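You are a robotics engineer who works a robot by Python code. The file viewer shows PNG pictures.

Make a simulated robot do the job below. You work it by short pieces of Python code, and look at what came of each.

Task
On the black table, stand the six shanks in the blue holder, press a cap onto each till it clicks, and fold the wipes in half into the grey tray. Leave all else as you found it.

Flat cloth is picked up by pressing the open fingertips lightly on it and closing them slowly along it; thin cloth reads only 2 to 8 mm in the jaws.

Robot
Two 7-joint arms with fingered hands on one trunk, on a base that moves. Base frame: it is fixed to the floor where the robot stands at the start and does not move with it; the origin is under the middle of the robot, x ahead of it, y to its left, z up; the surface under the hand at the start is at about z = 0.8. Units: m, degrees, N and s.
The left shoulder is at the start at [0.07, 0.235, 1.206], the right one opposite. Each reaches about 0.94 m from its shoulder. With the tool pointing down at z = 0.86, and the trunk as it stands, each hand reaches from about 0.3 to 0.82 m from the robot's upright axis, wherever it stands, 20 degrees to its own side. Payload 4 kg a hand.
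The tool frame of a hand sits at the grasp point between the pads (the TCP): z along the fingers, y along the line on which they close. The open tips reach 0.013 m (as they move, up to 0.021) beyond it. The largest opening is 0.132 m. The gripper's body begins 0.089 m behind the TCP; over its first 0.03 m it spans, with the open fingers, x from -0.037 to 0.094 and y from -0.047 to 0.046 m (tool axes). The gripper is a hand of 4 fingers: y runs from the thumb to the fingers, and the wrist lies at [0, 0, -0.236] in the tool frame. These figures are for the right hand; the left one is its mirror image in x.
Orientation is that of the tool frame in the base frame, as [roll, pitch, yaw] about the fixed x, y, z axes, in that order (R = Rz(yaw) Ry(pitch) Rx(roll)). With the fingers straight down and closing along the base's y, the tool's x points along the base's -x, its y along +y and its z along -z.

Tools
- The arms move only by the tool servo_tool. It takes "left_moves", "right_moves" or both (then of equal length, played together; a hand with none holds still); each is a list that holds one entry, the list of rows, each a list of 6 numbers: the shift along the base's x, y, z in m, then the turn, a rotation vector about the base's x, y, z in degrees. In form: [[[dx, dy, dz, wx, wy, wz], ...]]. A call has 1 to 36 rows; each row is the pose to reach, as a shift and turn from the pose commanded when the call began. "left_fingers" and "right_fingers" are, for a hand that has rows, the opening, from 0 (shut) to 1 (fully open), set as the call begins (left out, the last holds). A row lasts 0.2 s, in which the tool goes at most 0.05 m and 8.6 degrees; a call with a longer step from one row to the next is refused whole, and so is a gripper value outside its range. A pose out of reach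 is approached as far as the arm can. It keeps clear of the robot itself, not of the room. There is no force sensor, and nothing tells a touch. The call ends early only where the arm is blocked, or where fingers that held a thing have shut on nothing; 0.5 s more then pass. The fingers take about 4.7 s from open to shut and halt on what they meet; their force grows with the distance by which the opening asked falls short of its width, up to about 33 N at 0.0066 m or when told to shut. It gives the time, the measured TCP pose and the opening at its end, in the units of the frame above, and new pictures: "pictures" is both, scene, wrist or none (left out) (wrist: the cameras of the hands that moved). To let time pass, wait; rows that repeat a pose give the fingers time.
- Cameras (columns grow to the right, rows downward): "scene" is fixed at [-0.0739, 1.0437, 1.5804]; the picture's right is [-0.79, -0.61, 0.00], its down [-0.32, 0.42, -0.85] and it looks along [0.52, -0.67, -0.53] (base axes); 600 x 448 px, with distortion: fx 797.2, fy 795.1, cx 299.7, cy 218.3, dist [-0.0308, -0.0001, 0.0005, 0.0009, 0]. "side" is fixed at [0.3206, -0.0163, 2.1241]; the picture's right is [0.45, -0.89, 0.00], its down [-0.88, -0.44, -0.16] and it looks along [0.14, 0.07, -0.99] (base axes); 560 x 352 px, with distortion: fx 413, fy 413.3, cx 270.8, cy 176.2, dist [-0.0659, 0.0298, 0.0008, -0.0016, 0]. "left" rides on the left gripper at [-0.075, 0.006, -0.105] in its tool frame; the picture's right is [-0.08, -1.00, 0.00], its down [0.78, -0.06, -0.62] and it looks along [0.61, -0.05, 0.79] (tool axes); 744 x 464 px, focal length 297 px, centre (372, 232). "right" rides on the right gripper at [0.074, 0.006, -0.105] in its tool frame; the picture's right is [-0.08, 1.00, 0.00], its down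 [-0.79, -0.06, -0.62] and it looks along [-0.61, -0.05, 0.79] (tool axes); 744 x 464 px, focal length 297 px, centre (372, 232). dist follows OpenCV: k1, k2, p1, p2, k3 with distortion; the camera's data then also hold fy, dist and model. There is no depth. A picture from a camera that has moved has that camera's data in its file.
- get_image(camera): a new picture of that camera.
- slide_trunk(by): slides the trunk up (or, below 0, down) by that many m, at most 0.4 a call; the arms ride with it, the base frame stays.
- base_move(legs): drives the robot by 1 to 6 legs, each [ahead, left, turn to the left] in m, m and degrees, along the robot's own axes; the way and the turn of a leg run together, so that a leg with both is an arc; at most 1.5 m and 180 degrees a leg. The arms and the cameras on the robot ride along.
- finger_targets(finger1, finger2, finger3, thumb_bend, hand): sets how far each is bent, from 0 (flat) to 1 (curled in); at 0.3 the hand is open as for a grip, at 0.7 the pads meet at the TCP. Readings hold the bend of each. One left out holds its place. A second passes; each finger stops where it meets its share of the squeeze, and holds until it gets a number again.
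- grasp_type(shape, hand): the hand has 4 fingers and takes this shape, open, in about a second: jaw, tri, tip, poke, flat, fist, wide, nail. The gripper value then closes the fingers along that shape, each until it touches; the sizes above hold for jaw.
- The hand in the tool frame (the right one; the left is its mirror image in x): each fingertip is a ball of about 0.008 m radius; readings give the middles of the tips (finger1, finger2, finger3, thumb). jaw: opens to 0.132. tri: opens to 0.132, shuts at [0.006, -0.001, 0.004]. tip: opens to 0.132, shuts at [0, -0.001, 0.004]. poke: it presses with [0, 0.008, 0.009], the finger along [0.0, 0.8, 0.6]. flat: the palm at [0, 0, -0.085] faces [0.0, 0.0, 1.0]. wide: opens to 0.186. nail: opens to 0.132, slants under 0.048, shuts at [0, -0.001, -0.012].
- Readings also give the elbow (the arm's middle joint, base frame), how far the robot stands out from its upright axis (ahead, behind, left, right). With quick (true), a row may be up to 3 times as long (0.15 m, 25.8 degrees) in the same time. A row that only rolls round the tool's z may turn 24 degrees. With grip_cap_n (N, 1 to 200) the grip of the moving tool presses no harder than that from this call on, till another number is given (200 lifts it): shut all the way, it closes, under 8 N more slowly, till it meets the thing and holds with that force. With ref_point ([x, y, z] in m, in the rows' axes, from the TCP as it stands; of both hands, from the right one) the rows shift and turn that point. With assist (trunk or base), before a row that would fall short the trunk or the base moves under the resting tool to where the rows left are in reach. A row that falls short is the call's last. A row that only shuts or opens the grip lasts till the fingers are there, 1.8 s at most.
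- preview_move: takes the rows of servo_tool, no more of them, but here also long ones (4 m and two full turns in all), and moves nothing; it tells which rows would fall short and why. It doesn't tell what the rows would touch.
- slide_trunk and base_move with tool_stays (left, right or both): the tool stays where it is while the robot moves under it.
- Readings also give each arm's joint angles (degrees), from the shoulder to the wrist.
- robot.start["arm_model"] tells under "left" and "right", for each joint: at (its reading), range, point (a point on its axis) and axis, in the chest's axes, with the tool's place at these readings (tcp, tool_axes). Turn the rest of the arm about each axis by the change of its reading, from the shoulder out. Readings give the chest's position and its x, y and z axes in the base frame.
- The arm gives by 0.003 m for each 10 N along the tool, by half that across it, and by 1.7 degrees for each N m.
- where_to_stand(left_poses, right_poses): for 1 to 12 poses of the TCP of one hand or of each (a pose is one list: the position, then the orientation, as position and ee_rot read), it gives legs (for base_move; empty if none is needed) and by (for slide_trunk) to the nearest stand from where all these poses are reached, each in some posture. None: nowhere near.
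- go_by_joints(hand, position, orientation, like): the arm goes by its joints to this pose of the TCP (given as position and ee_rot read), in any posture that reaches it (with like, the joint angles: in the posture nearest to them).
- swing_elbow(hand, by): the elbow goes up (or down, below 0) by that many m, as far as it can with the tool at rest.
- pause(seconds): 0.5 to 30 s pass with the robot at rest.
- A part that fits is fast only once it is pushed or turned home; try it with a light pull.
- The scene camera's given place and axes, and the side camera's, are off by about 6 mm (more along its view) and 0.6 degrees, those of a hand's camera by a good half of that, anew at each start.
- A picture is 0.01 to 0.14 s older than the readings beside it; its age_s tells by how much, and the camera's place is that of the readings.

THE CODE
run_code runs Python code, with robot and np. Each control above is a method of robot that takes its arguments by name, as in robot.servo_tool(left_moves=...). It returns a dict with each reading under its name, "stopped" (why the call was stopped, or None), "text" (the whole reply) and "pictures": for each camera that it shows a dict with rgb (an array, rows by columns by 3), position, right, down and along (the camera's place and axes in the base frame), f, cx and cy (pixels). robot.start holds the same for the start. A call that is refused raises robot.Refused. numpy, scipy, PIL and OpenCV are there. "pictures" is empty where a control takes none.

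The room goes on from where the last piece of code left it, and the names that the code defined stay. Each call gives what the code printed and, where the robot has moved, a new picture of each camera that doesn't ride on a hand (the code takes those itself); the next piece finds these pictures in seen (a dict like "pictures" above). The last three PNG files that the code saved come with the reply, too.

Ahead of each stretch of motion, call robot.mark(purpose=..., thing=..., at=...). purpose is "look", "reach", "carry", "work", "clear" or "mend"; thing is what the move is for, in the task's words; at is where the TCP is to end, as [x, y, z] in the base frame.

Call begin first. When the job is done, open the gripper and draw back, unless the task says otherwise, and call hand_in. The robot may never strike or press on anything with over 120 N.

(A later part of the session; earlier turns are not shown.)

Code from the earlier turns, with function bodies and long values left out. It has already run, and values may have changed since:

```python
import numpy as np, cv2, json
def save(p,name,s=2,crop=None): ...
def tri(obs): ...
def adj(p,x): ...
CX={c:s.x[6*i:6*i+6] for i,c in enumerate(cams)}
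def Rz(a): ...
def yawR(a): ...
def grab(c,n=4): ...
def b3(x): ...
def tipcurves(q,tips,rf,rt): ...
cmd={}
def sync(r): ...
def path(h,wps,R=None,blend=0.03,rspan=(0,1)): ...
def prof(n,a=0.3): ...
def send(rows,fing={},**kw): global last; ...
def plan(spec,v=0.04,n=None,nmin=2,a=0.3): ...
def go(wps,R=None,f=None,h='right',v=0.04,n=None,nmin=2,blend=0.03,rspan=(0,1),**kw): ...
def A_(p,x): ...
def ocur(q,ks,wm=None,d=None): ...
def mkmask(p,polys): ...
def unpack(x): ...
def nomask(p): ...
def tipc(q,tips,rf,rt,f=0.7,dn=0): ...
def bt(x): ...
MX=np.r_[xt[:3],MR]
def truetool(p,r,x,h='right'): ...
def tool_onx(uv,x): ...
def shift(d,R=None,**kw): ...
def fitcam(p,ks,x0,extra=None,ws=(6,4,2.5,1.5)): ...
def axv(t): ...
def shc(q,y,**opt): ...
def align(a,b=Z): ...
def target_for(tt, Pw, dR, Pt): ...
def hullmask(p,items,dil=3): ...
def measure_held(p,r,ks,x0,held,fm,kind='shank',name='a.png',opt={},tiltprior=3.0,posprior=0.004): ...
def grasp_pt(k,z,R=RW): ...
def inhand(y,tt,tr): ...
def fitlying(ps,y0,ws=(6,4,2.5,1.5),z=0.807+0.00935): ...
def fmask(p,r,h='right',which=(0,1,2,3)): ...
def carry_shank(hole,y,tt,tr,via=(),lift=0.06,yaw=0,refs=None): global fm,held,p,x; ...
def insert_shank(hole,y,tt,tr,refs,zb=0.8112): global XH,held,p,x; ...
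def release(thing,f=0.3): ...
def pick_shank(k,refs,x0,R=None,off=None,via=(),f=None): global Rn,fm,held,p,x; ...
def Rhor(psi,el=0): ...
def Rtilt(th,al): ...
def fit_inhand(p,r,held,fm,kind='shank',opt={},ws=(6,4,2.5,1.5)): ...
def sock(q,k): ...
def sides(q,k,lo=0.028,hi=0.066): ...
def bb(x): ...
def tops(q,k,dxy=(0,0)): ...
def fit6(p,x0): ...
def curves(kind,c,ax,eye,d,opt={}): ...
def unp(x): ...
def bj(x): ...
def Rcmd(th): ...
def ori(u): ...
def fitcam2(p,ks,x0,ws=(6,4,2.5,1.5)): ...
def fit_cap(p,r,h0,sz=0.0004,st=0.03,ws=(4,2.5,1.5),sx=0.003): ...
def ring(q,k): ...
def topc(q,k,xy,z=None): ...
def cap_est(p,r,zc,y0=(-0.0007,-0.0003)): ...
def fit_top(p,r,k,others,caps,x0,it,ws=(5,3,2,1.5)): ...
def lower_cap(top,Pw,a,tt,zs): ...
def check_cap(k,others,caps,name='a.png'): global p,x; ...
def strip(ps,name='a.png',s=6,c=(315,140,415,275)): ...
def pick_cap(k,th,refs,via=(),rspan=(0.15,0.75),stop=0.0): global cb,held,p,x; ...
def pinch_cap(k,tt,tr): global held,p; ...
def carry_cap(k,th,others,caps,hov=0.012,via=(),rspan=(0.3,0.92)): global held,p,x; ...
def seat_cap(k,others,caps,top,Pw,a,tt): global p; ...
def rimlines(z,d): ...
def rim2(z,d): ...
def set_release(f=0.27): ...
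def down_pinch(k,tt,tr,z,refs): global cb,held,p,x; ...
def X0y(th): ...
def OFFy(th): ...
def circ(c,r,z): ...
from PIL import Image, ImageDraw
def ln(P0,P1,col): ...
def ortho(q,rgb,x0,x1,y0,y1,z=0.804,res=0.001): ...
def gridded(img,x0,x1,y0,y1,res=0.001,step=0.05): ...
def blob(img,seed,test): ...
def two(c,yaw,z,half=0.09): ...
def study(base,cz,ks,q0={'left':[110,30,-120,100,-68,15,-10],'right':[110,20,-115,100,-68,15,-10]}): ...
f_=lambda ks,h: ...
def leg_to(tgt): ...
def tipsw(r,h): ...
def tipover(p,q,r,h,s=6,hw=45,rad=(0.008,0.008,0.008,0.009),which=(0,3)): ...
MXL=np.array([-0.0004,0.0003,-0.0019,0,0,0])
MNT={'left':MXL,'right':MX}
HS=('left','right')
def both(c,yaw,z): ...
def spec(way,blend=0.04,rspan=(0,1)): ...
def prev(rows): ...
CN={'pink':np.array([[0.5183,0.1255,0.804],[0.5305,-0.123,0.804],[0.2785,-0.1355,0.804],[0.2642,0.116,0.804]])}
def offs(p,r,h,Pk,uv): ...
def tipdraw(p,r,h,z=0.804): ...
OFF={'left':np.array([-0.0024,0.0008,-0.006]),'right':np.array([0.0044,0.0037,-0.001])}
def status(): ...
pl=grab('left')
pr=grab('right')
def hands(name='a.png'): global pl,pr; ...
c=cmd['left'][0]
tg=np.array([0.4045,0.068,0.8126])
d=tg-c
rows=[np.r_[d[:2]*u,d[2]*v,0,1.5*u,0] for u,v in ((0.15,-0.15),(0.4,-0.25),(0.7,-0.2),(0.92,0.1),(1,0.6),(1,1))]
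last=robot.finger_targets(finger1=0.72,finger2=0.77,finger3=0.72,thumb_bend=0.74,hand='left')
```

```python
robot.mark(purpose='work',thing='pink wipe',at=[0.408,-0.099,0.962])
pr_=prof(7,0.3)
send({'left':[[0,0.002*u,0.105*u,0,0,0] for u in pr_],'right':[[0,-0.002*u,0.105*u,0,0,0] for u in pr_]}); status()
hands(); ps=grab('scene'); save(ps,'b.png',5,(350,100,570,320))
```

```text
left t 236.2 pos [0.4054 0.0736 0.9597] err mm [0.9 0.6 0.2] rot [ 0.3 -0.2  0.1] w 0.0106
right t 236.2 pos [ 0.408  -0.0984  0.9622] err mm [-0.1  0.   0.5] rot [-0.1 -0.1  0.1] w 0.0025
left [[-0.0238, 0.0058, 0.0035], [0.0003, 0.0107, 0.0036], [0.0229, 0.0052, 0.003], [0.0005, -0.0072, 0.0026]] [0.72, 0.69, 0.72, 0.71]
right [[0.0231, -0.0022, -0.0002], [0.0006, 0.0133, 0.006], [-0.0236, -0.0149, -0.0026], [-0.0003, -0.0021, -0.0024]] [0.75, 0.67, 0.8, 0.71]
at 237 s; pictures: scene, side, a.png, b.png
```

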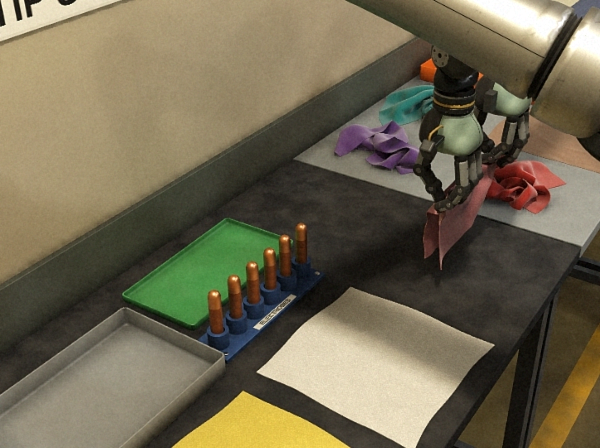

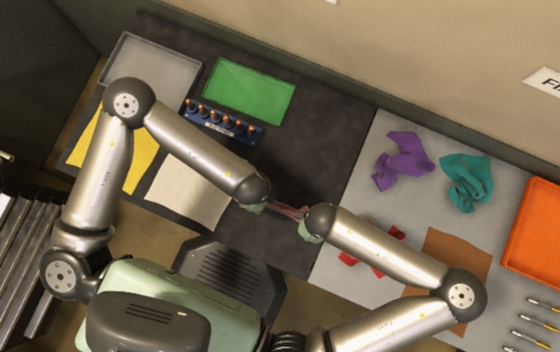

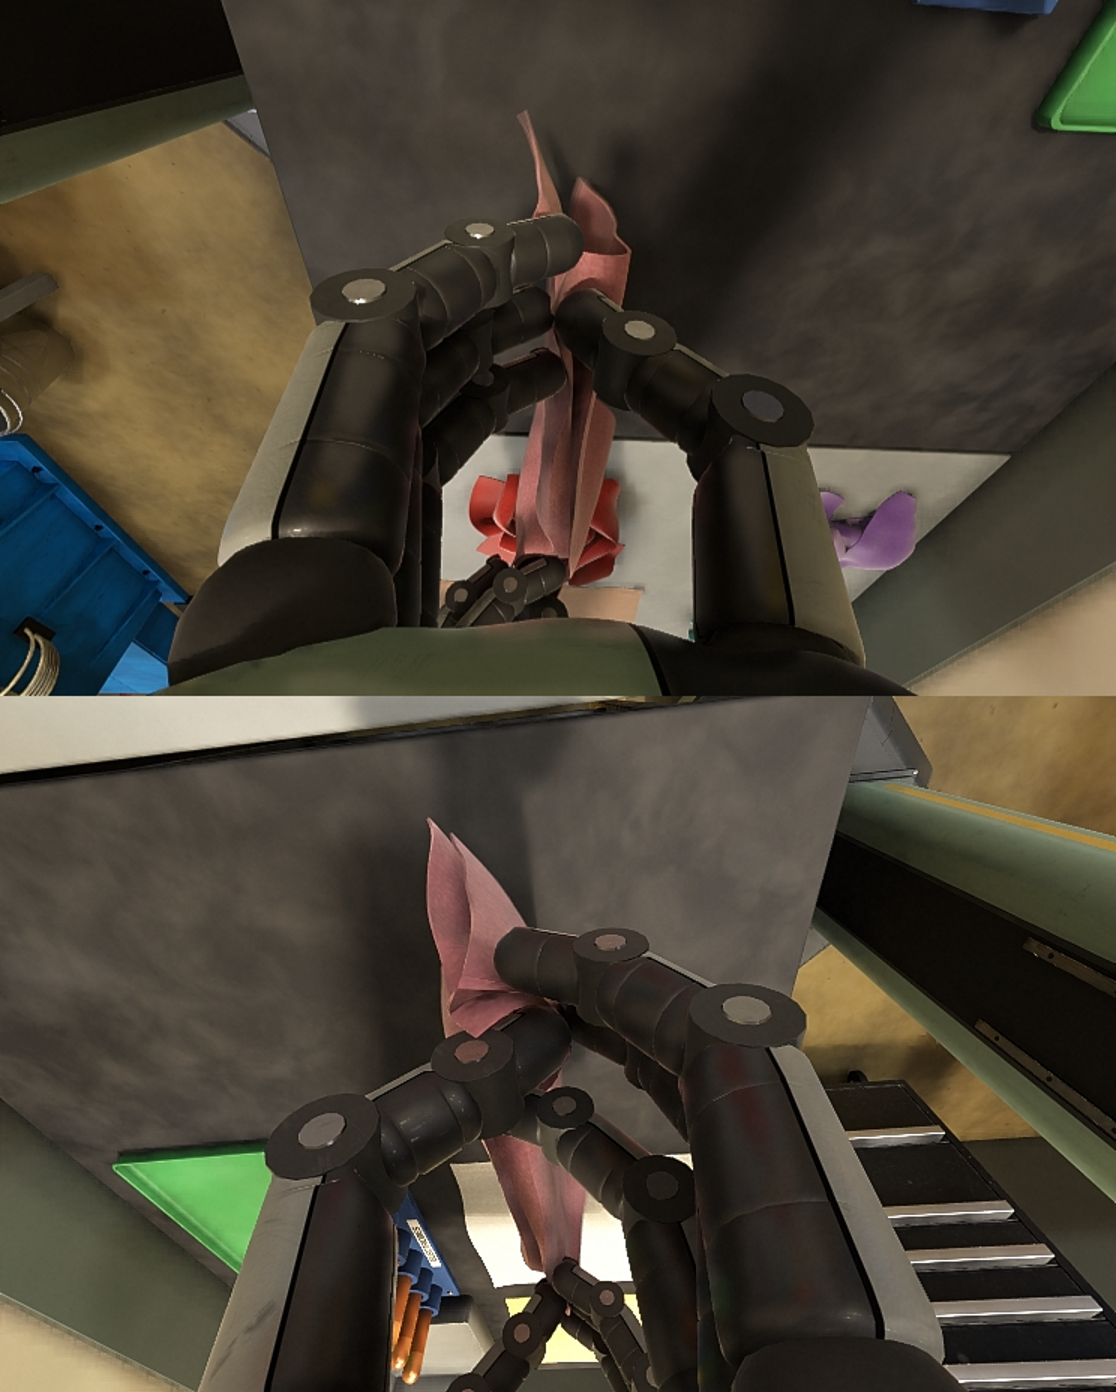

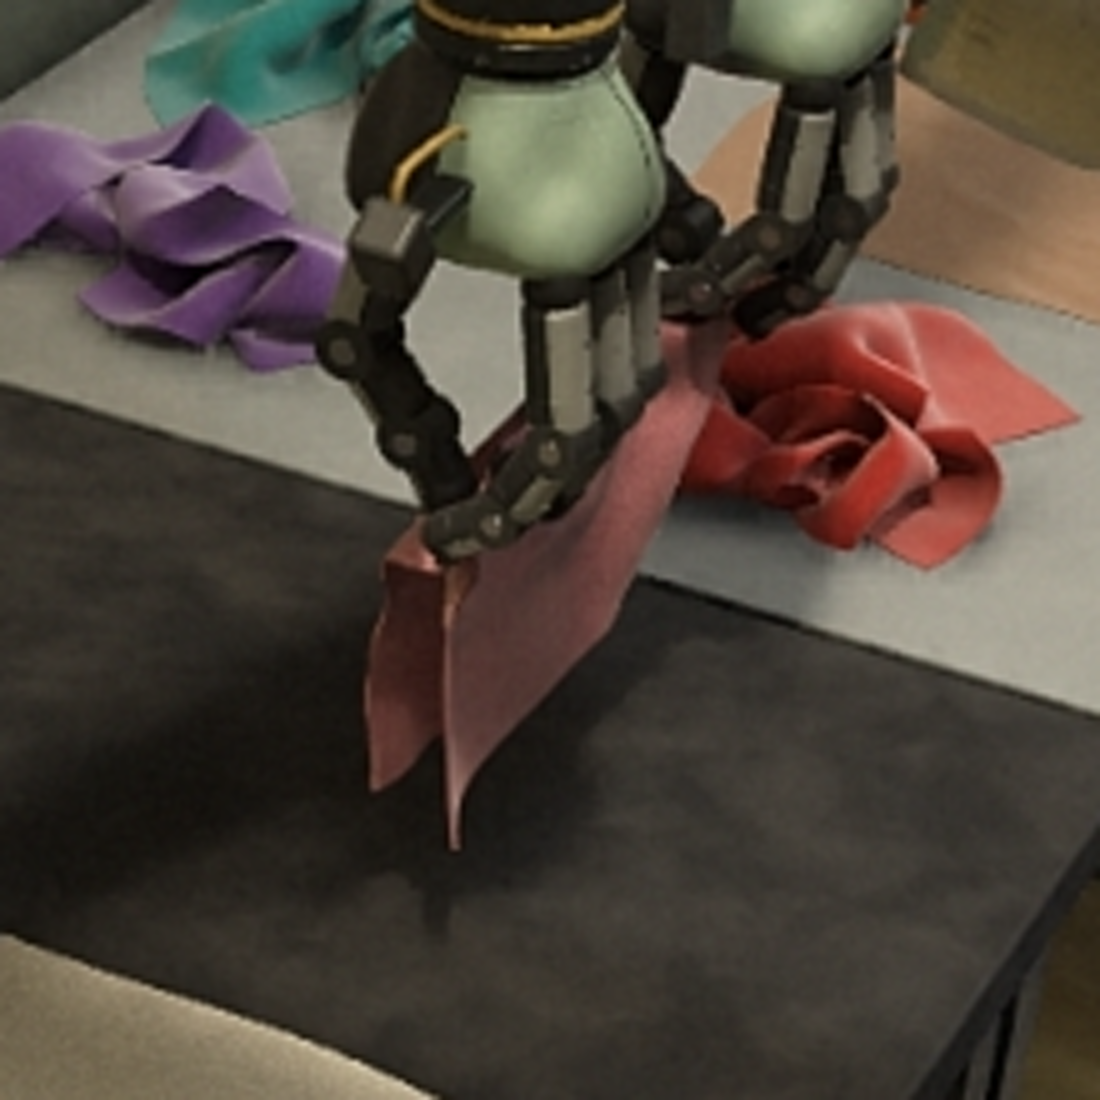

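```python
qS=adj(ps,CX['scene']); qL=adj(pl,MXL)
qL=dict(qL); qL['position']=qL['position']-OFF['left']
for a_,b_ in (((524,111),(455,850)),((580,178),(373,792))):
    try: print(tri([(qL,np.array(a_)/1.5),(qS,np.array(b_)/5+[350,100]-0.4)]))
    except Exception as e: print('err',e)
robot.mark(purpose='carry',thing='pink wipe',at=[0.678,0.51,0.83])
lg=leg_to((0.045,0.43,5)); print(lg)
last=robot.base_move(legs=[lg]); sync(last)
print({k:last[k] for k in last if k not in('pictures','text')})
hands()
```

```text
(array([0.3859, 0.1068, 0.8577]), [0.0027, 0.0027])
(array([0.4202, 0.0838, 0.8532]), [0.0041, 0.0041])
[0.03778853235446304, 0.35178170336516323, 2.5]
{'stopped': None, 'clock': 240.1, 'left_position': [0.4183, 0.4383, 0.96], 'left_ee_rot': [-179.8, 0.3, -85.4], 'left_gripper_width': 0.0106, 'left_shape': 'fingers', 'left_bend': [0.72, 0.69, 0.72, 0.71], 'left_fingertips': [[-0.0238, 0.0058, 0.0035], [0.0003, 0.0107, 0.0036], [0.0229, 0.0052, 0.003], [0.0005, -0.0072, 0.0026]], 'left_joint angles': [109.3, 6.3, -109.3, 118.1, -66.4, 8.8, 19.8], 'left_elbow': [0.4219, 0.7008, 1.3831], 'right_position': [0.4289, 0.2666, 0.9621], 'right_ee_rot': [-180.0, -0.1, -85.4], 'right_gripper_width': 0.0, 'right_shape': 'jaw', 'right_bend': [0.76, 0.66, 0.8, 0.74], 'right_fingertips': [[0.0234, -0.0046, -0.0004], [0.0, 0.0126, 0.0067], [-0.0236, -0.0149, -0.0026], [0.0001, 0.0015, -0.0028]], 'right_joint angles': [110.2, 43.8, -114.0, 136.7, -73.1, 2.8, 0.9], 'right_elbow': [0.4109, -0.0019, 1.3589], 'trunk travel left (down, up)': [-0.757, 0.183], 'robot x, y, heading': [0.0442, 0.4178, 5.4], 'stands out': [0.48, 0.29, 0.32, 0.53], 'chest position': [0.0472, 0.4206, 1.2771], 'chest axes': [[0.9959, 0.0903, -0.0033], [-0.0903, 0.9959, 0.0008], [0.0034, -0.0005, 1.0]]}
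at 240 s; pictures: scene, side, a.png
```

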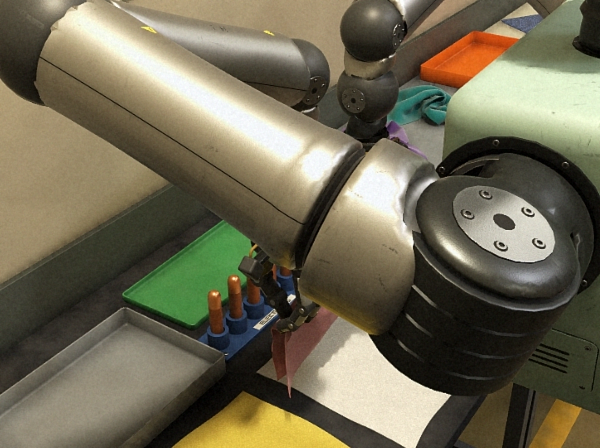

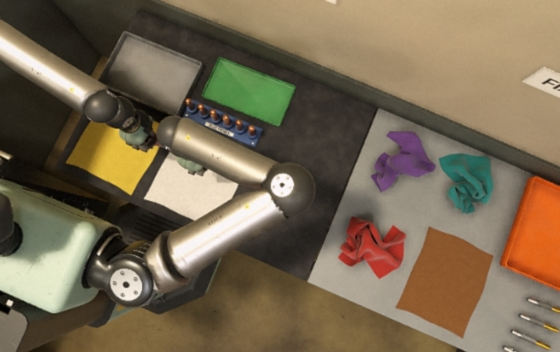

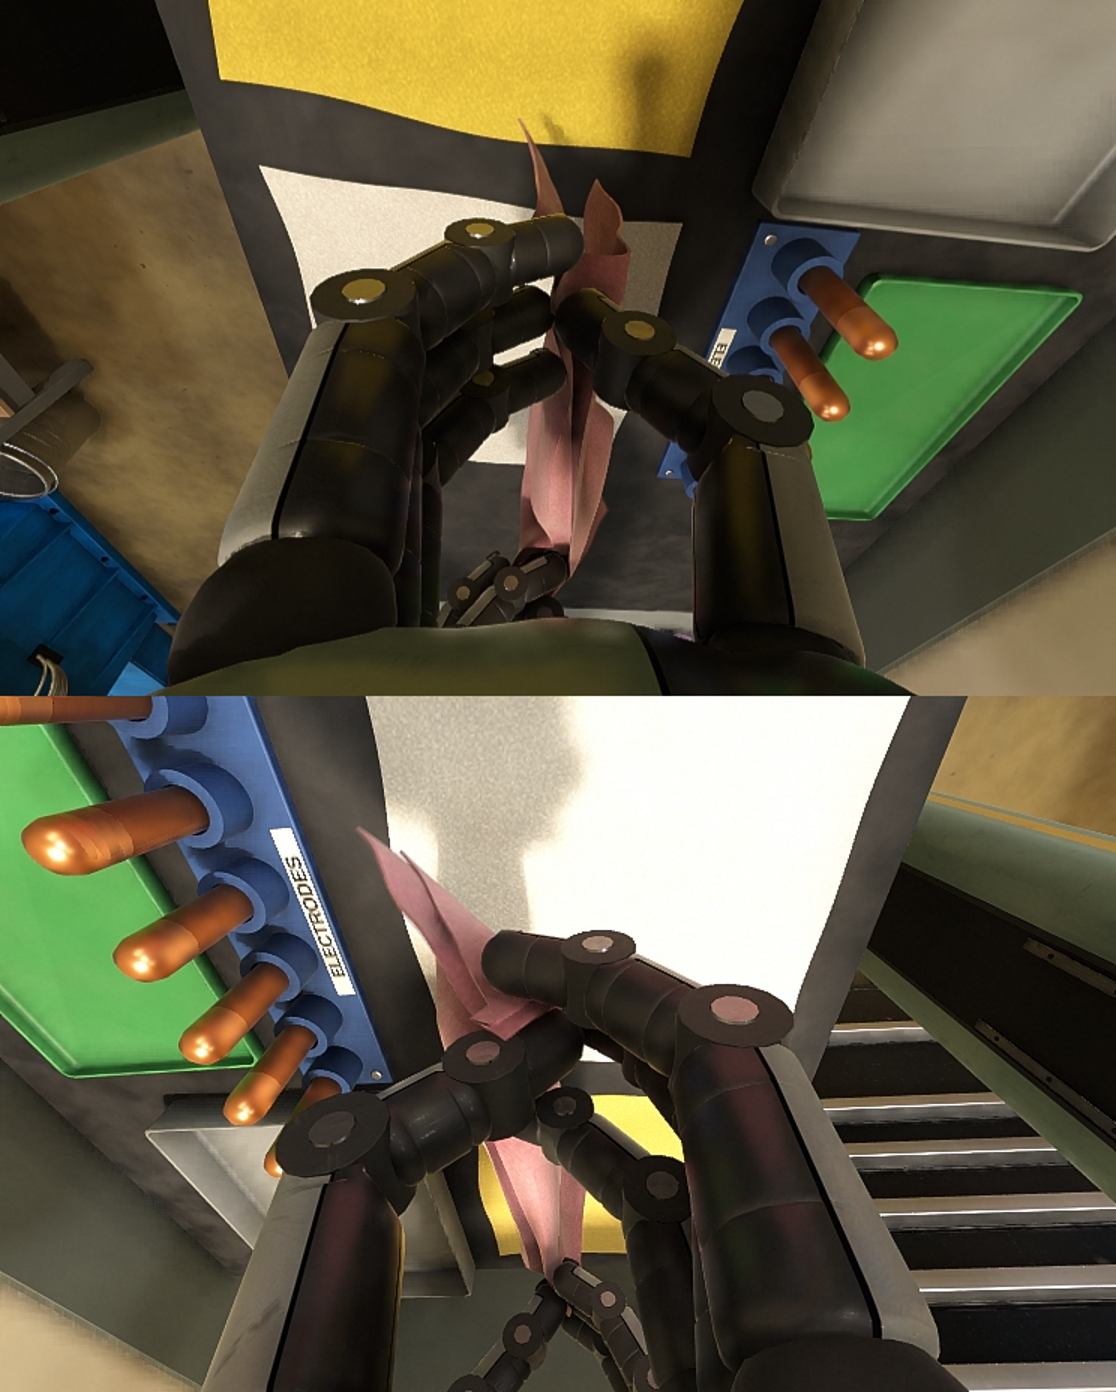

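```python
CN['yellow']=np.array([[0.487,0.701,0.804],[0.493,0.451,0.804],[0.241,0.449,0.804],[0.235,0.699,0.804]])
CN['white']=np.array([[0.502,0.412,0.804],[0.512,0.164,0.804],[0.259,0.157,0.804],[0.251,0.406,0.804]])
cv_=lambda a:(np.array(a,float)+0.5)/1.5-0.5
tl=offs(pl,last,'left',np.array([CN['white'][0],CN['white'][3],CN['yellow'][2],CN['yellow'][1]]),cv_([[683,224],[259,165],[220,79],[691,157]]))
B4=(0.2,0.8,0.1,0.8)
gridded(ortho(adj(pr,MX),pr['rgb'],*B4,z=0.803),*B4).save('b.png')
def pair(way,half,blend=0.05,n=None,v=0.04,yawh=None,rspan=(0,1)):
    sp={}
    for h,s in (('left',1),('right',-1)):
        wps=[np.array([x_,y_,z_])+Rz(yw).apply([0,s*half,0])+OFF[h] for x_,y_,z_,yw in way]
        sp[h]=dict(wps=wps,R=yawR(90+(way[-1][3] if yawh is None else yawh)),blend=blend,rspan=rspan)
    return plan(sp,v=v,n=n)
print(np.linalg.norm((cmd['left'][0]-OFF['left']-cmd['right'][0]+OFF['right'])))
ty=lambda x_:0.589+(x_-0.63)*np.tan(np.radians(3.6))
rows=pair([(0.44,ty(0.44)+0.004,0.955,3.6),(0.533,ty(0.533)+0.004,0.92,3.6),(0.66,ty(0.66)+0.004,0.838,3.6),(0.675,ty(0.675)+0.004,0.83,3.6)],0.0873,blend=0.07)
print(len(rows['left'])); prev(rows)
```

```text
left true [0.4202 0.4338 0.9635] cmd-true [-1.9  4.5 -3.5] rot [0.   0.03 0.1 ] res [ 0.1 -0.2  0.8  1.5 -0.6 -0.6 -0.3 -0.6 -0.  -0.2  0.7]
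0.1746654230235624
16
every row is in reach
left fingertips at the last pose, as now bent (base frame): [[0.661, 0.707, 0.821], [0.657, 0.683, 0.82], [0.663, 0.661, 0.821], [0.674, 0.684, 0.822]]
right fingertips at the last pose, as now bent (base frame): [[0.693, 0.49, 0.831], [0.672, 0.511, 0.821], [0.698, 0.536, 0.832], [0.682, 0.512, 0.834]]
at 241 s; pictures: scene, side, b.png
```

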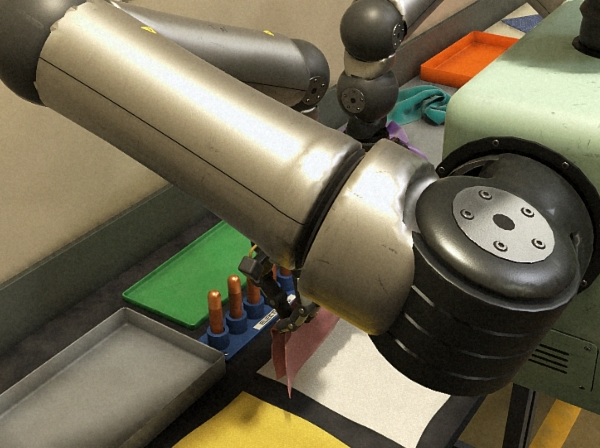

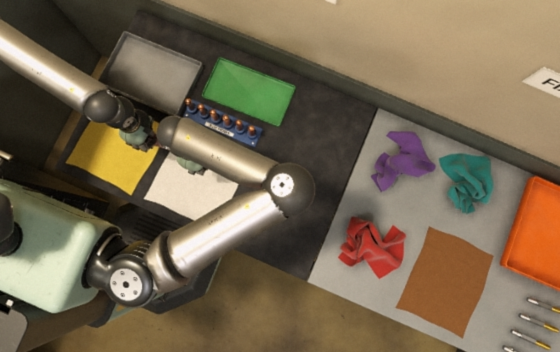

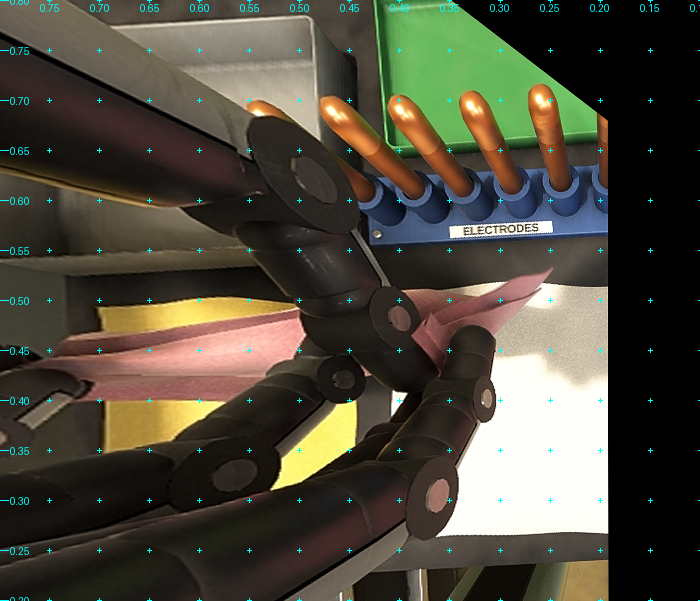

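```python
OFF['left']=np.array([-0.002,0.003,-0.005])
HP=0.0868
rows=pair([(0.435,ty(0.435)+0.004,0.955,3.6),(0.533,ty(0.533)+0.004,0.922,3.6),(0.585,ty(0.585)+0.004,0.89,3.6)],HP,blend=[0.08,0.03],v=0.035)
robot.mark(purpose='carry',thing='pink wipe',at=[0.685,0.51,0.83])
send(rows); status(); hands()
```

```text
left t 245.2 pos [0.5771 0.6802 0.8848] err mm [-0.4  0.4 -0.2] rot [-0.1 -0.   0. ] w 0.0109
right t 245.2 pos [0.5949 0.5065 0.8884] err mm [ 0.  -0.7 -0.6] rot [-0.1 -0.3 -0.1] w 0.0
left [[-0.0236, 0.0049, 0.0037], [0.0003, 0.0107, 0.0036], [0.0229, 0.0052, 0.003], [0.0005, -0.0072, 0.0026]] [0.72, 0.7, 0.72, 0.71]
right [[0.0232, -0.0145, -0.0029], [-0.0001, 0.0159, 0.0096], [-0.0229, -0.016, -0.0035], [0.0002, 0.0043, -0.0005]] [0.8, 0.63, 0.81, 0.87]
at 245 s; pictures: scene, side, a.png
```

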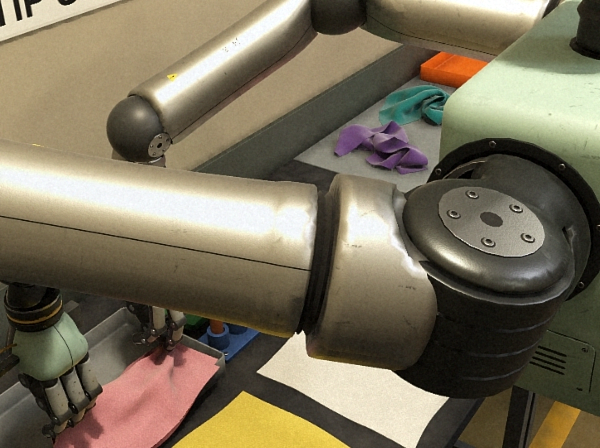

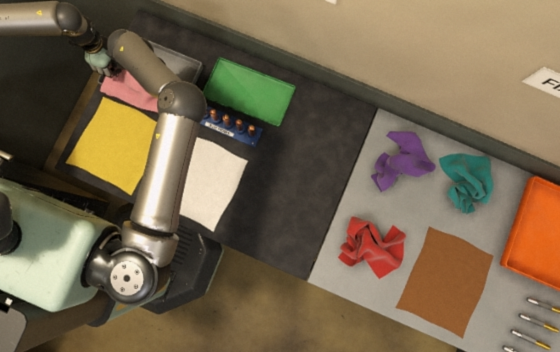

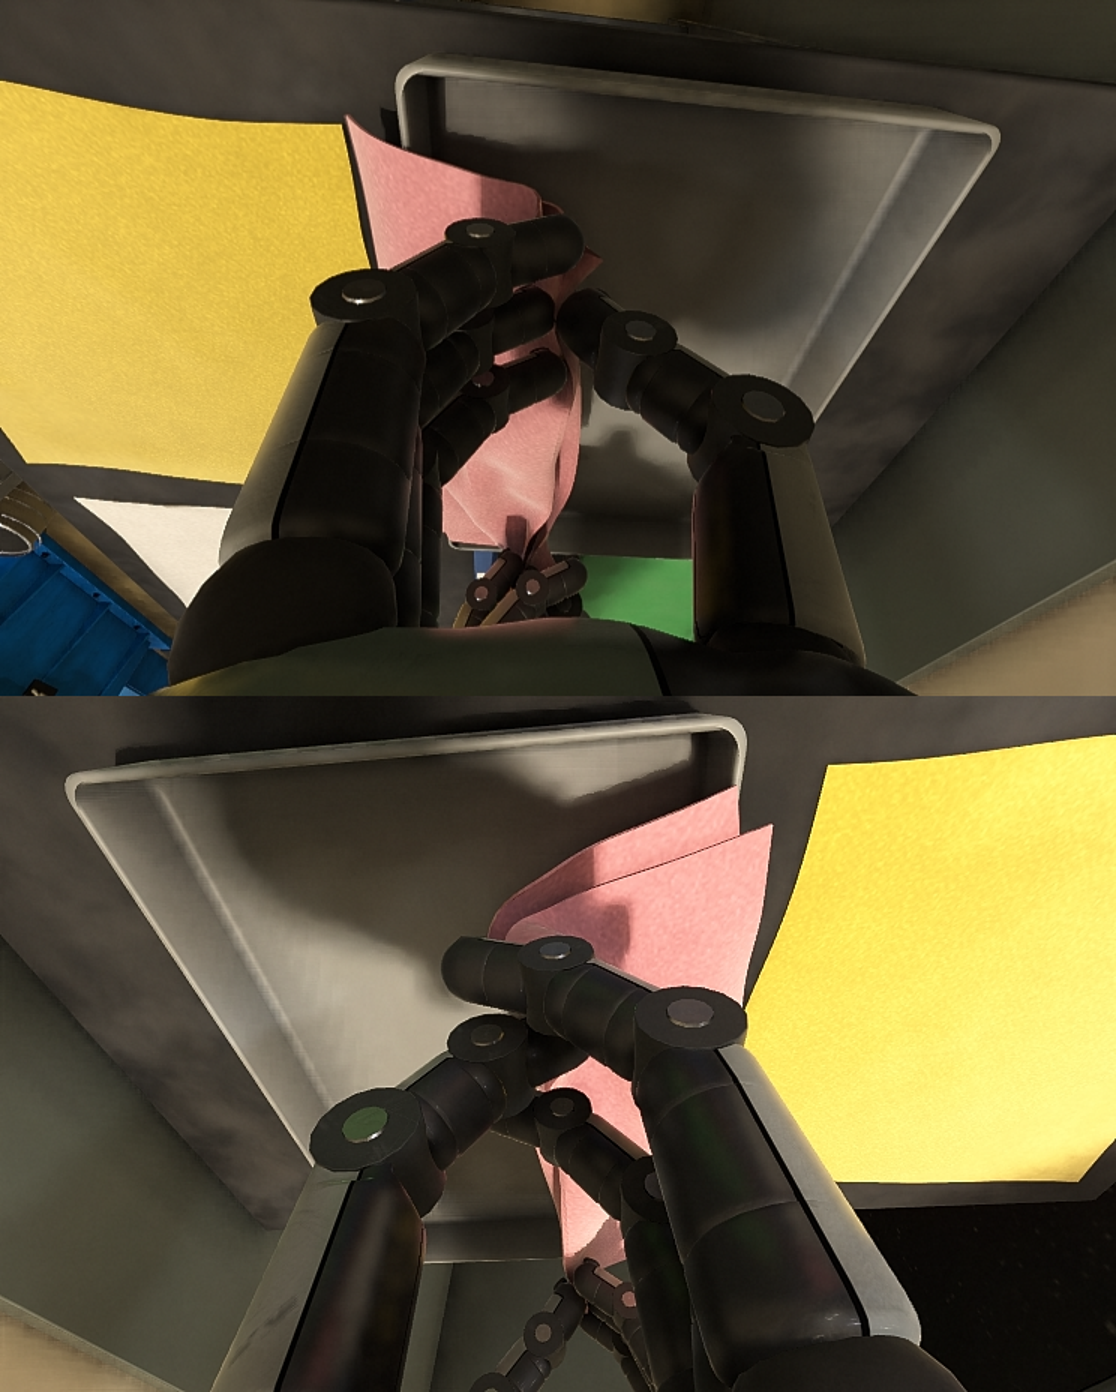

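```python
rows=pair([(0.655,ty(0.655)+0.004,0.842,3.6),(0.678,ty(0.678)+0.004,0.831,3.6)],HP,blend=0.02,v=0.025)
send(rows); status(); hands()
ps=grab('scene'); save(ps,'b.png',4,(0,260,280,448))
```

```text
left t 248.7 pos [0.6714 0.6855 0.8261] err mm [ 0.9 -0.1  0.1] rot [-0.1 -0.   0. ] w 0.0109
right t 248.7 pos [0.6882 0.5127 0.8298] err mm [ 0.3 -0.4 -0.2] rot [-0.1 -0.   0.1] w 0.0
left [[-0.0236, 0.0049, 0.0037], [0.0003, 0.0107, 0.0036], [0.0229, 0.0052, 0.003], [0.0005, -0.0072, 0.0026]] [0.72, 0.7, 0.72, 0.71]
right [[0.0232, -0.0145, -0.0029], [-0.0001, 0.0159, 0.0096], [-0.0229, -0.016, -0.0035], [-0.0003, 0.0035, -0.0012]] [0.8, 0.63, 0.81, 0.88]
at 249 s; pictures: scene, side, a.png, b.png
```

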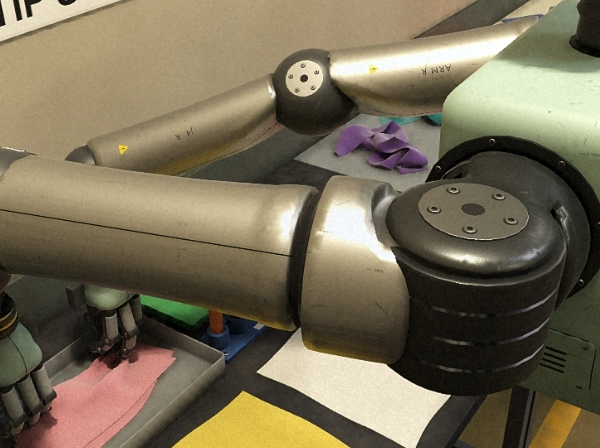

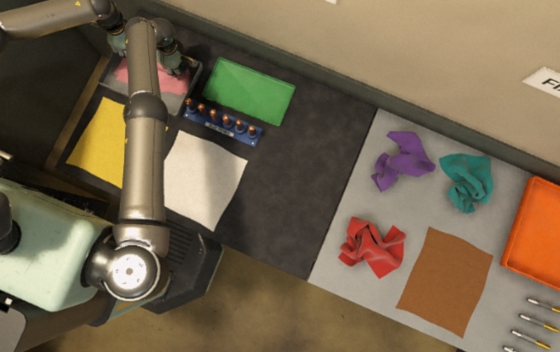

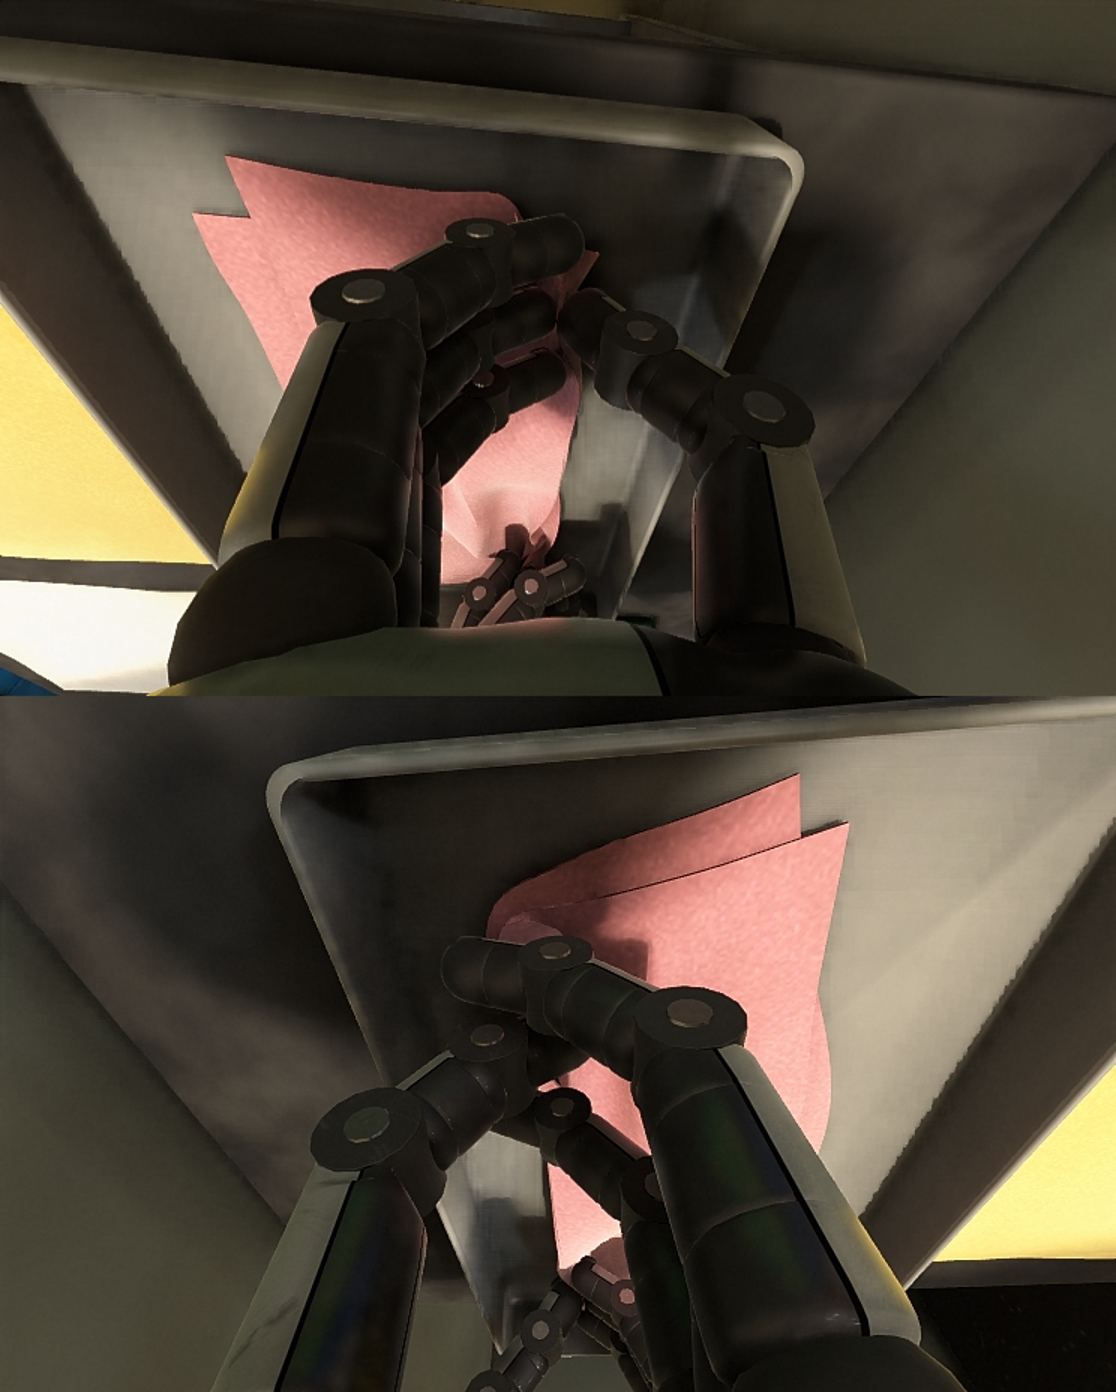

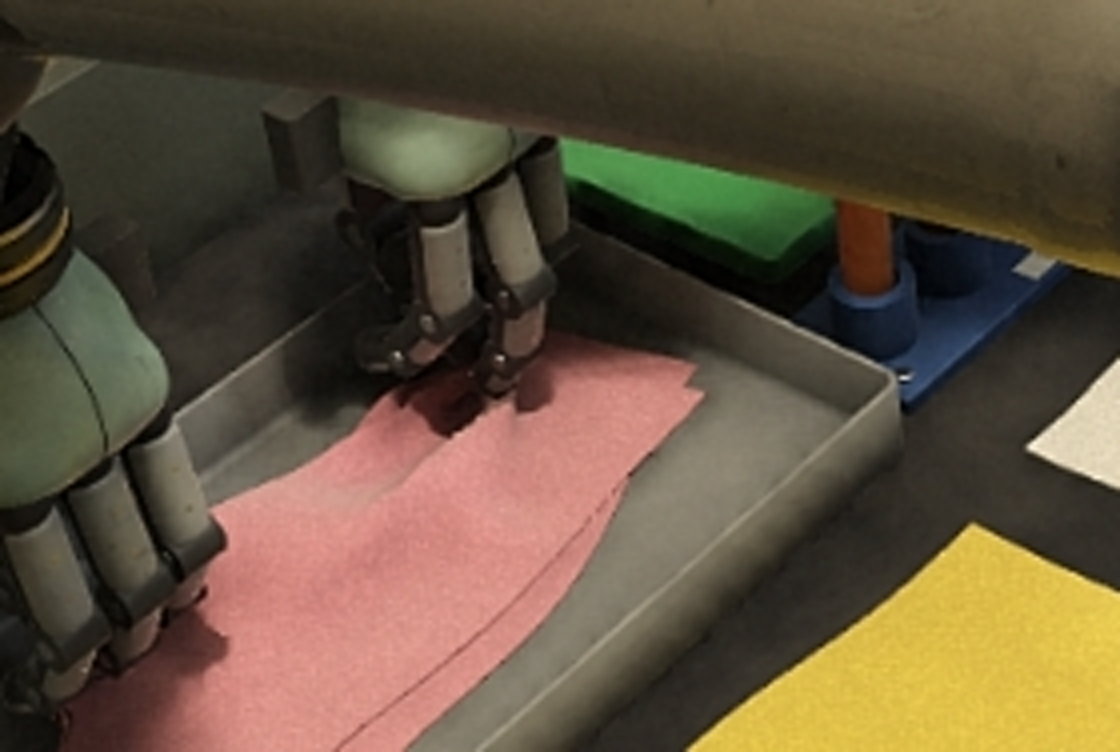

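```python
B5=(0.50,0.76,0.42,0.76)
def trayview(p,h,z=0.807,res=0.0005,gam=0.7):
    q=dict(adj(p,MNT[h])); q['position']=q['position']-OFF[h]
    g=(255*(p['rgb']/255.)**gam).astype(np.uint8)
    return np.array(gridded(ortho(q,g,*B5,z=z,res=res),*B5,res=res))
Image.fromarray(np.hstack([trayview(pl,'left'),trayview(pr,'right')])).save('c.png')
def gam(p,g=0.6):
    q=dict(p); q['rgb']=(255*(p['rgb']/255.)**g).astype(np.uint8); return q
save(gam(pr),'a.png',4,(240,110,500,330)); save(gam(pl),'b.png',4,(240,100,500,420))
```

```text
at 249 s; pictures: c.png, a.png, b.png
```

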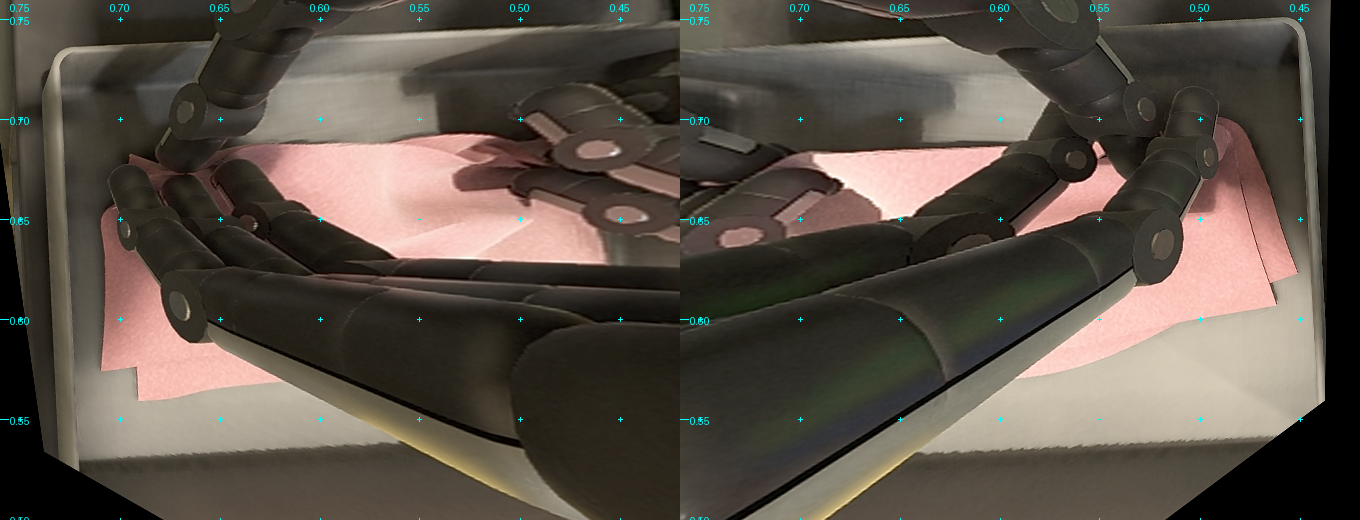

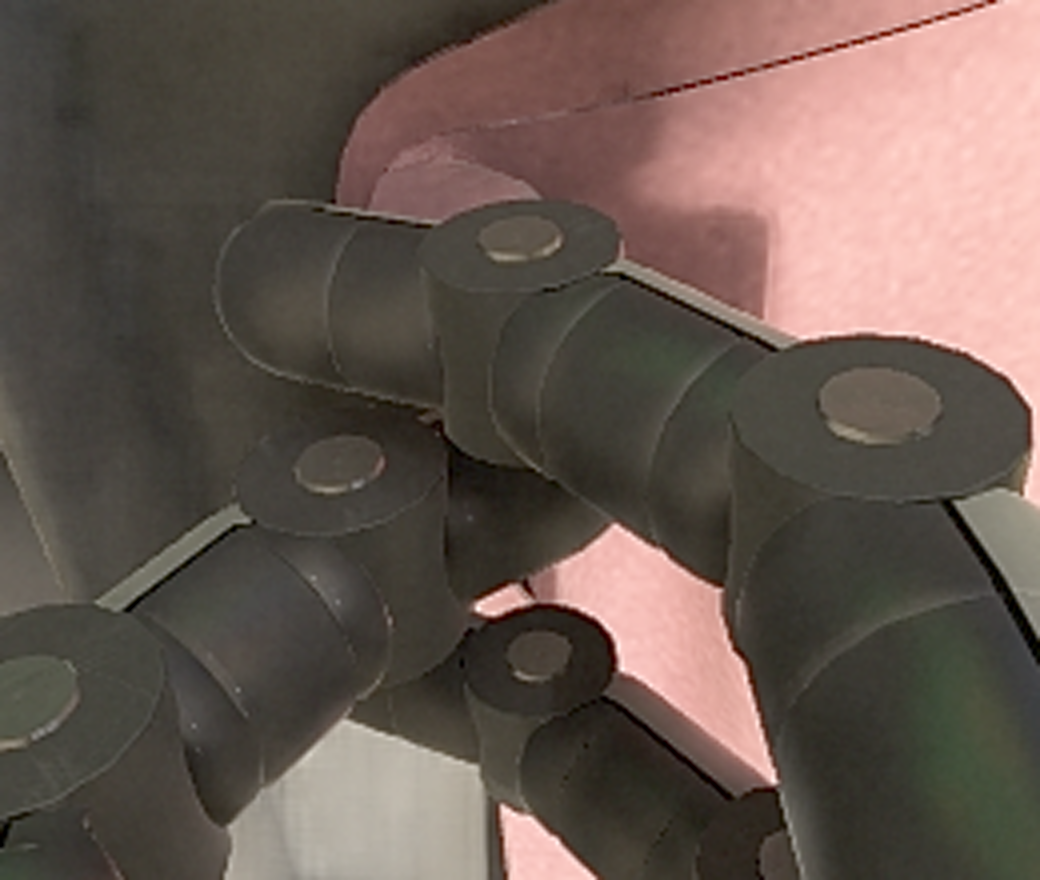

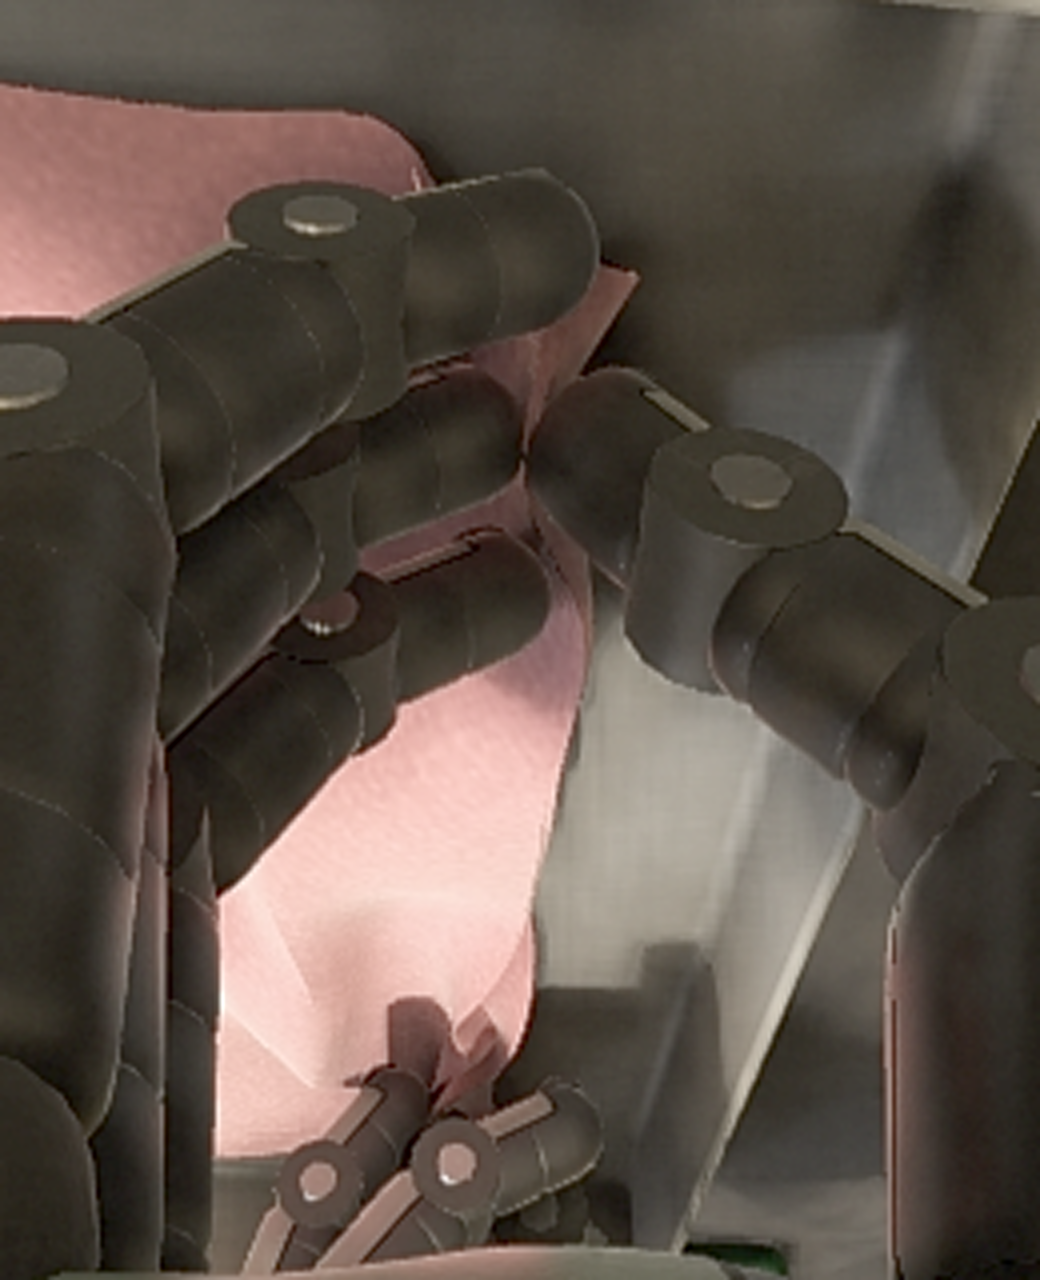

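```python
robot.mark(purpose='clear',thing='pink wipe',at=[0.68,0.513,0.90])
zs=[0,0,0.001,0.004,0.01,0.022,0.04,0.058,0.07]
send({h:[[-0.15*max(z-0.01,0),0,z,0,0,0] for z in zs] for h in HS},{'left':0.27,'right':0.27}); status(); hands()
Image.fromarray(np.hstack([trayview(pl,'left'),trayview(pr,'right')])).save('c.png')
ps=grab('scene'); save(ps,'b.png',4,(0,260,280,448))
```

```text
left t 252.9 pos [0.6611 0.6852 0.8965] err mm [-0.4 -0.4  0.5] rot [-0. -0. -0.] w 0.0347
right t 252.9 pos [0.6783 0.513  0.8989] err mm [-0.6 -0.1 -1.1] rot [ 0.  -0.   0.1] w 0.0358
left [[-0.0225, 0.0257, 0.0048], [0.0006, 0.0263, 0.0061], [0.0234, 0.0258, 0.0042], [0.0001, -0.0283, 0.0039]] [0.6, 0.59, 0.59, 0.59]
right [[0.0226, 0.0255, 0.0053], [0.0001, 0.0262, 0.0054], [-0.0221, 0.0258, 0.0049], [0.0001, -0.0273, 0.0037]] [0.59, 0.59, 0.59, 0.59]
at 253 s; pictures: scene, side, a.png, c.png, b.png
```

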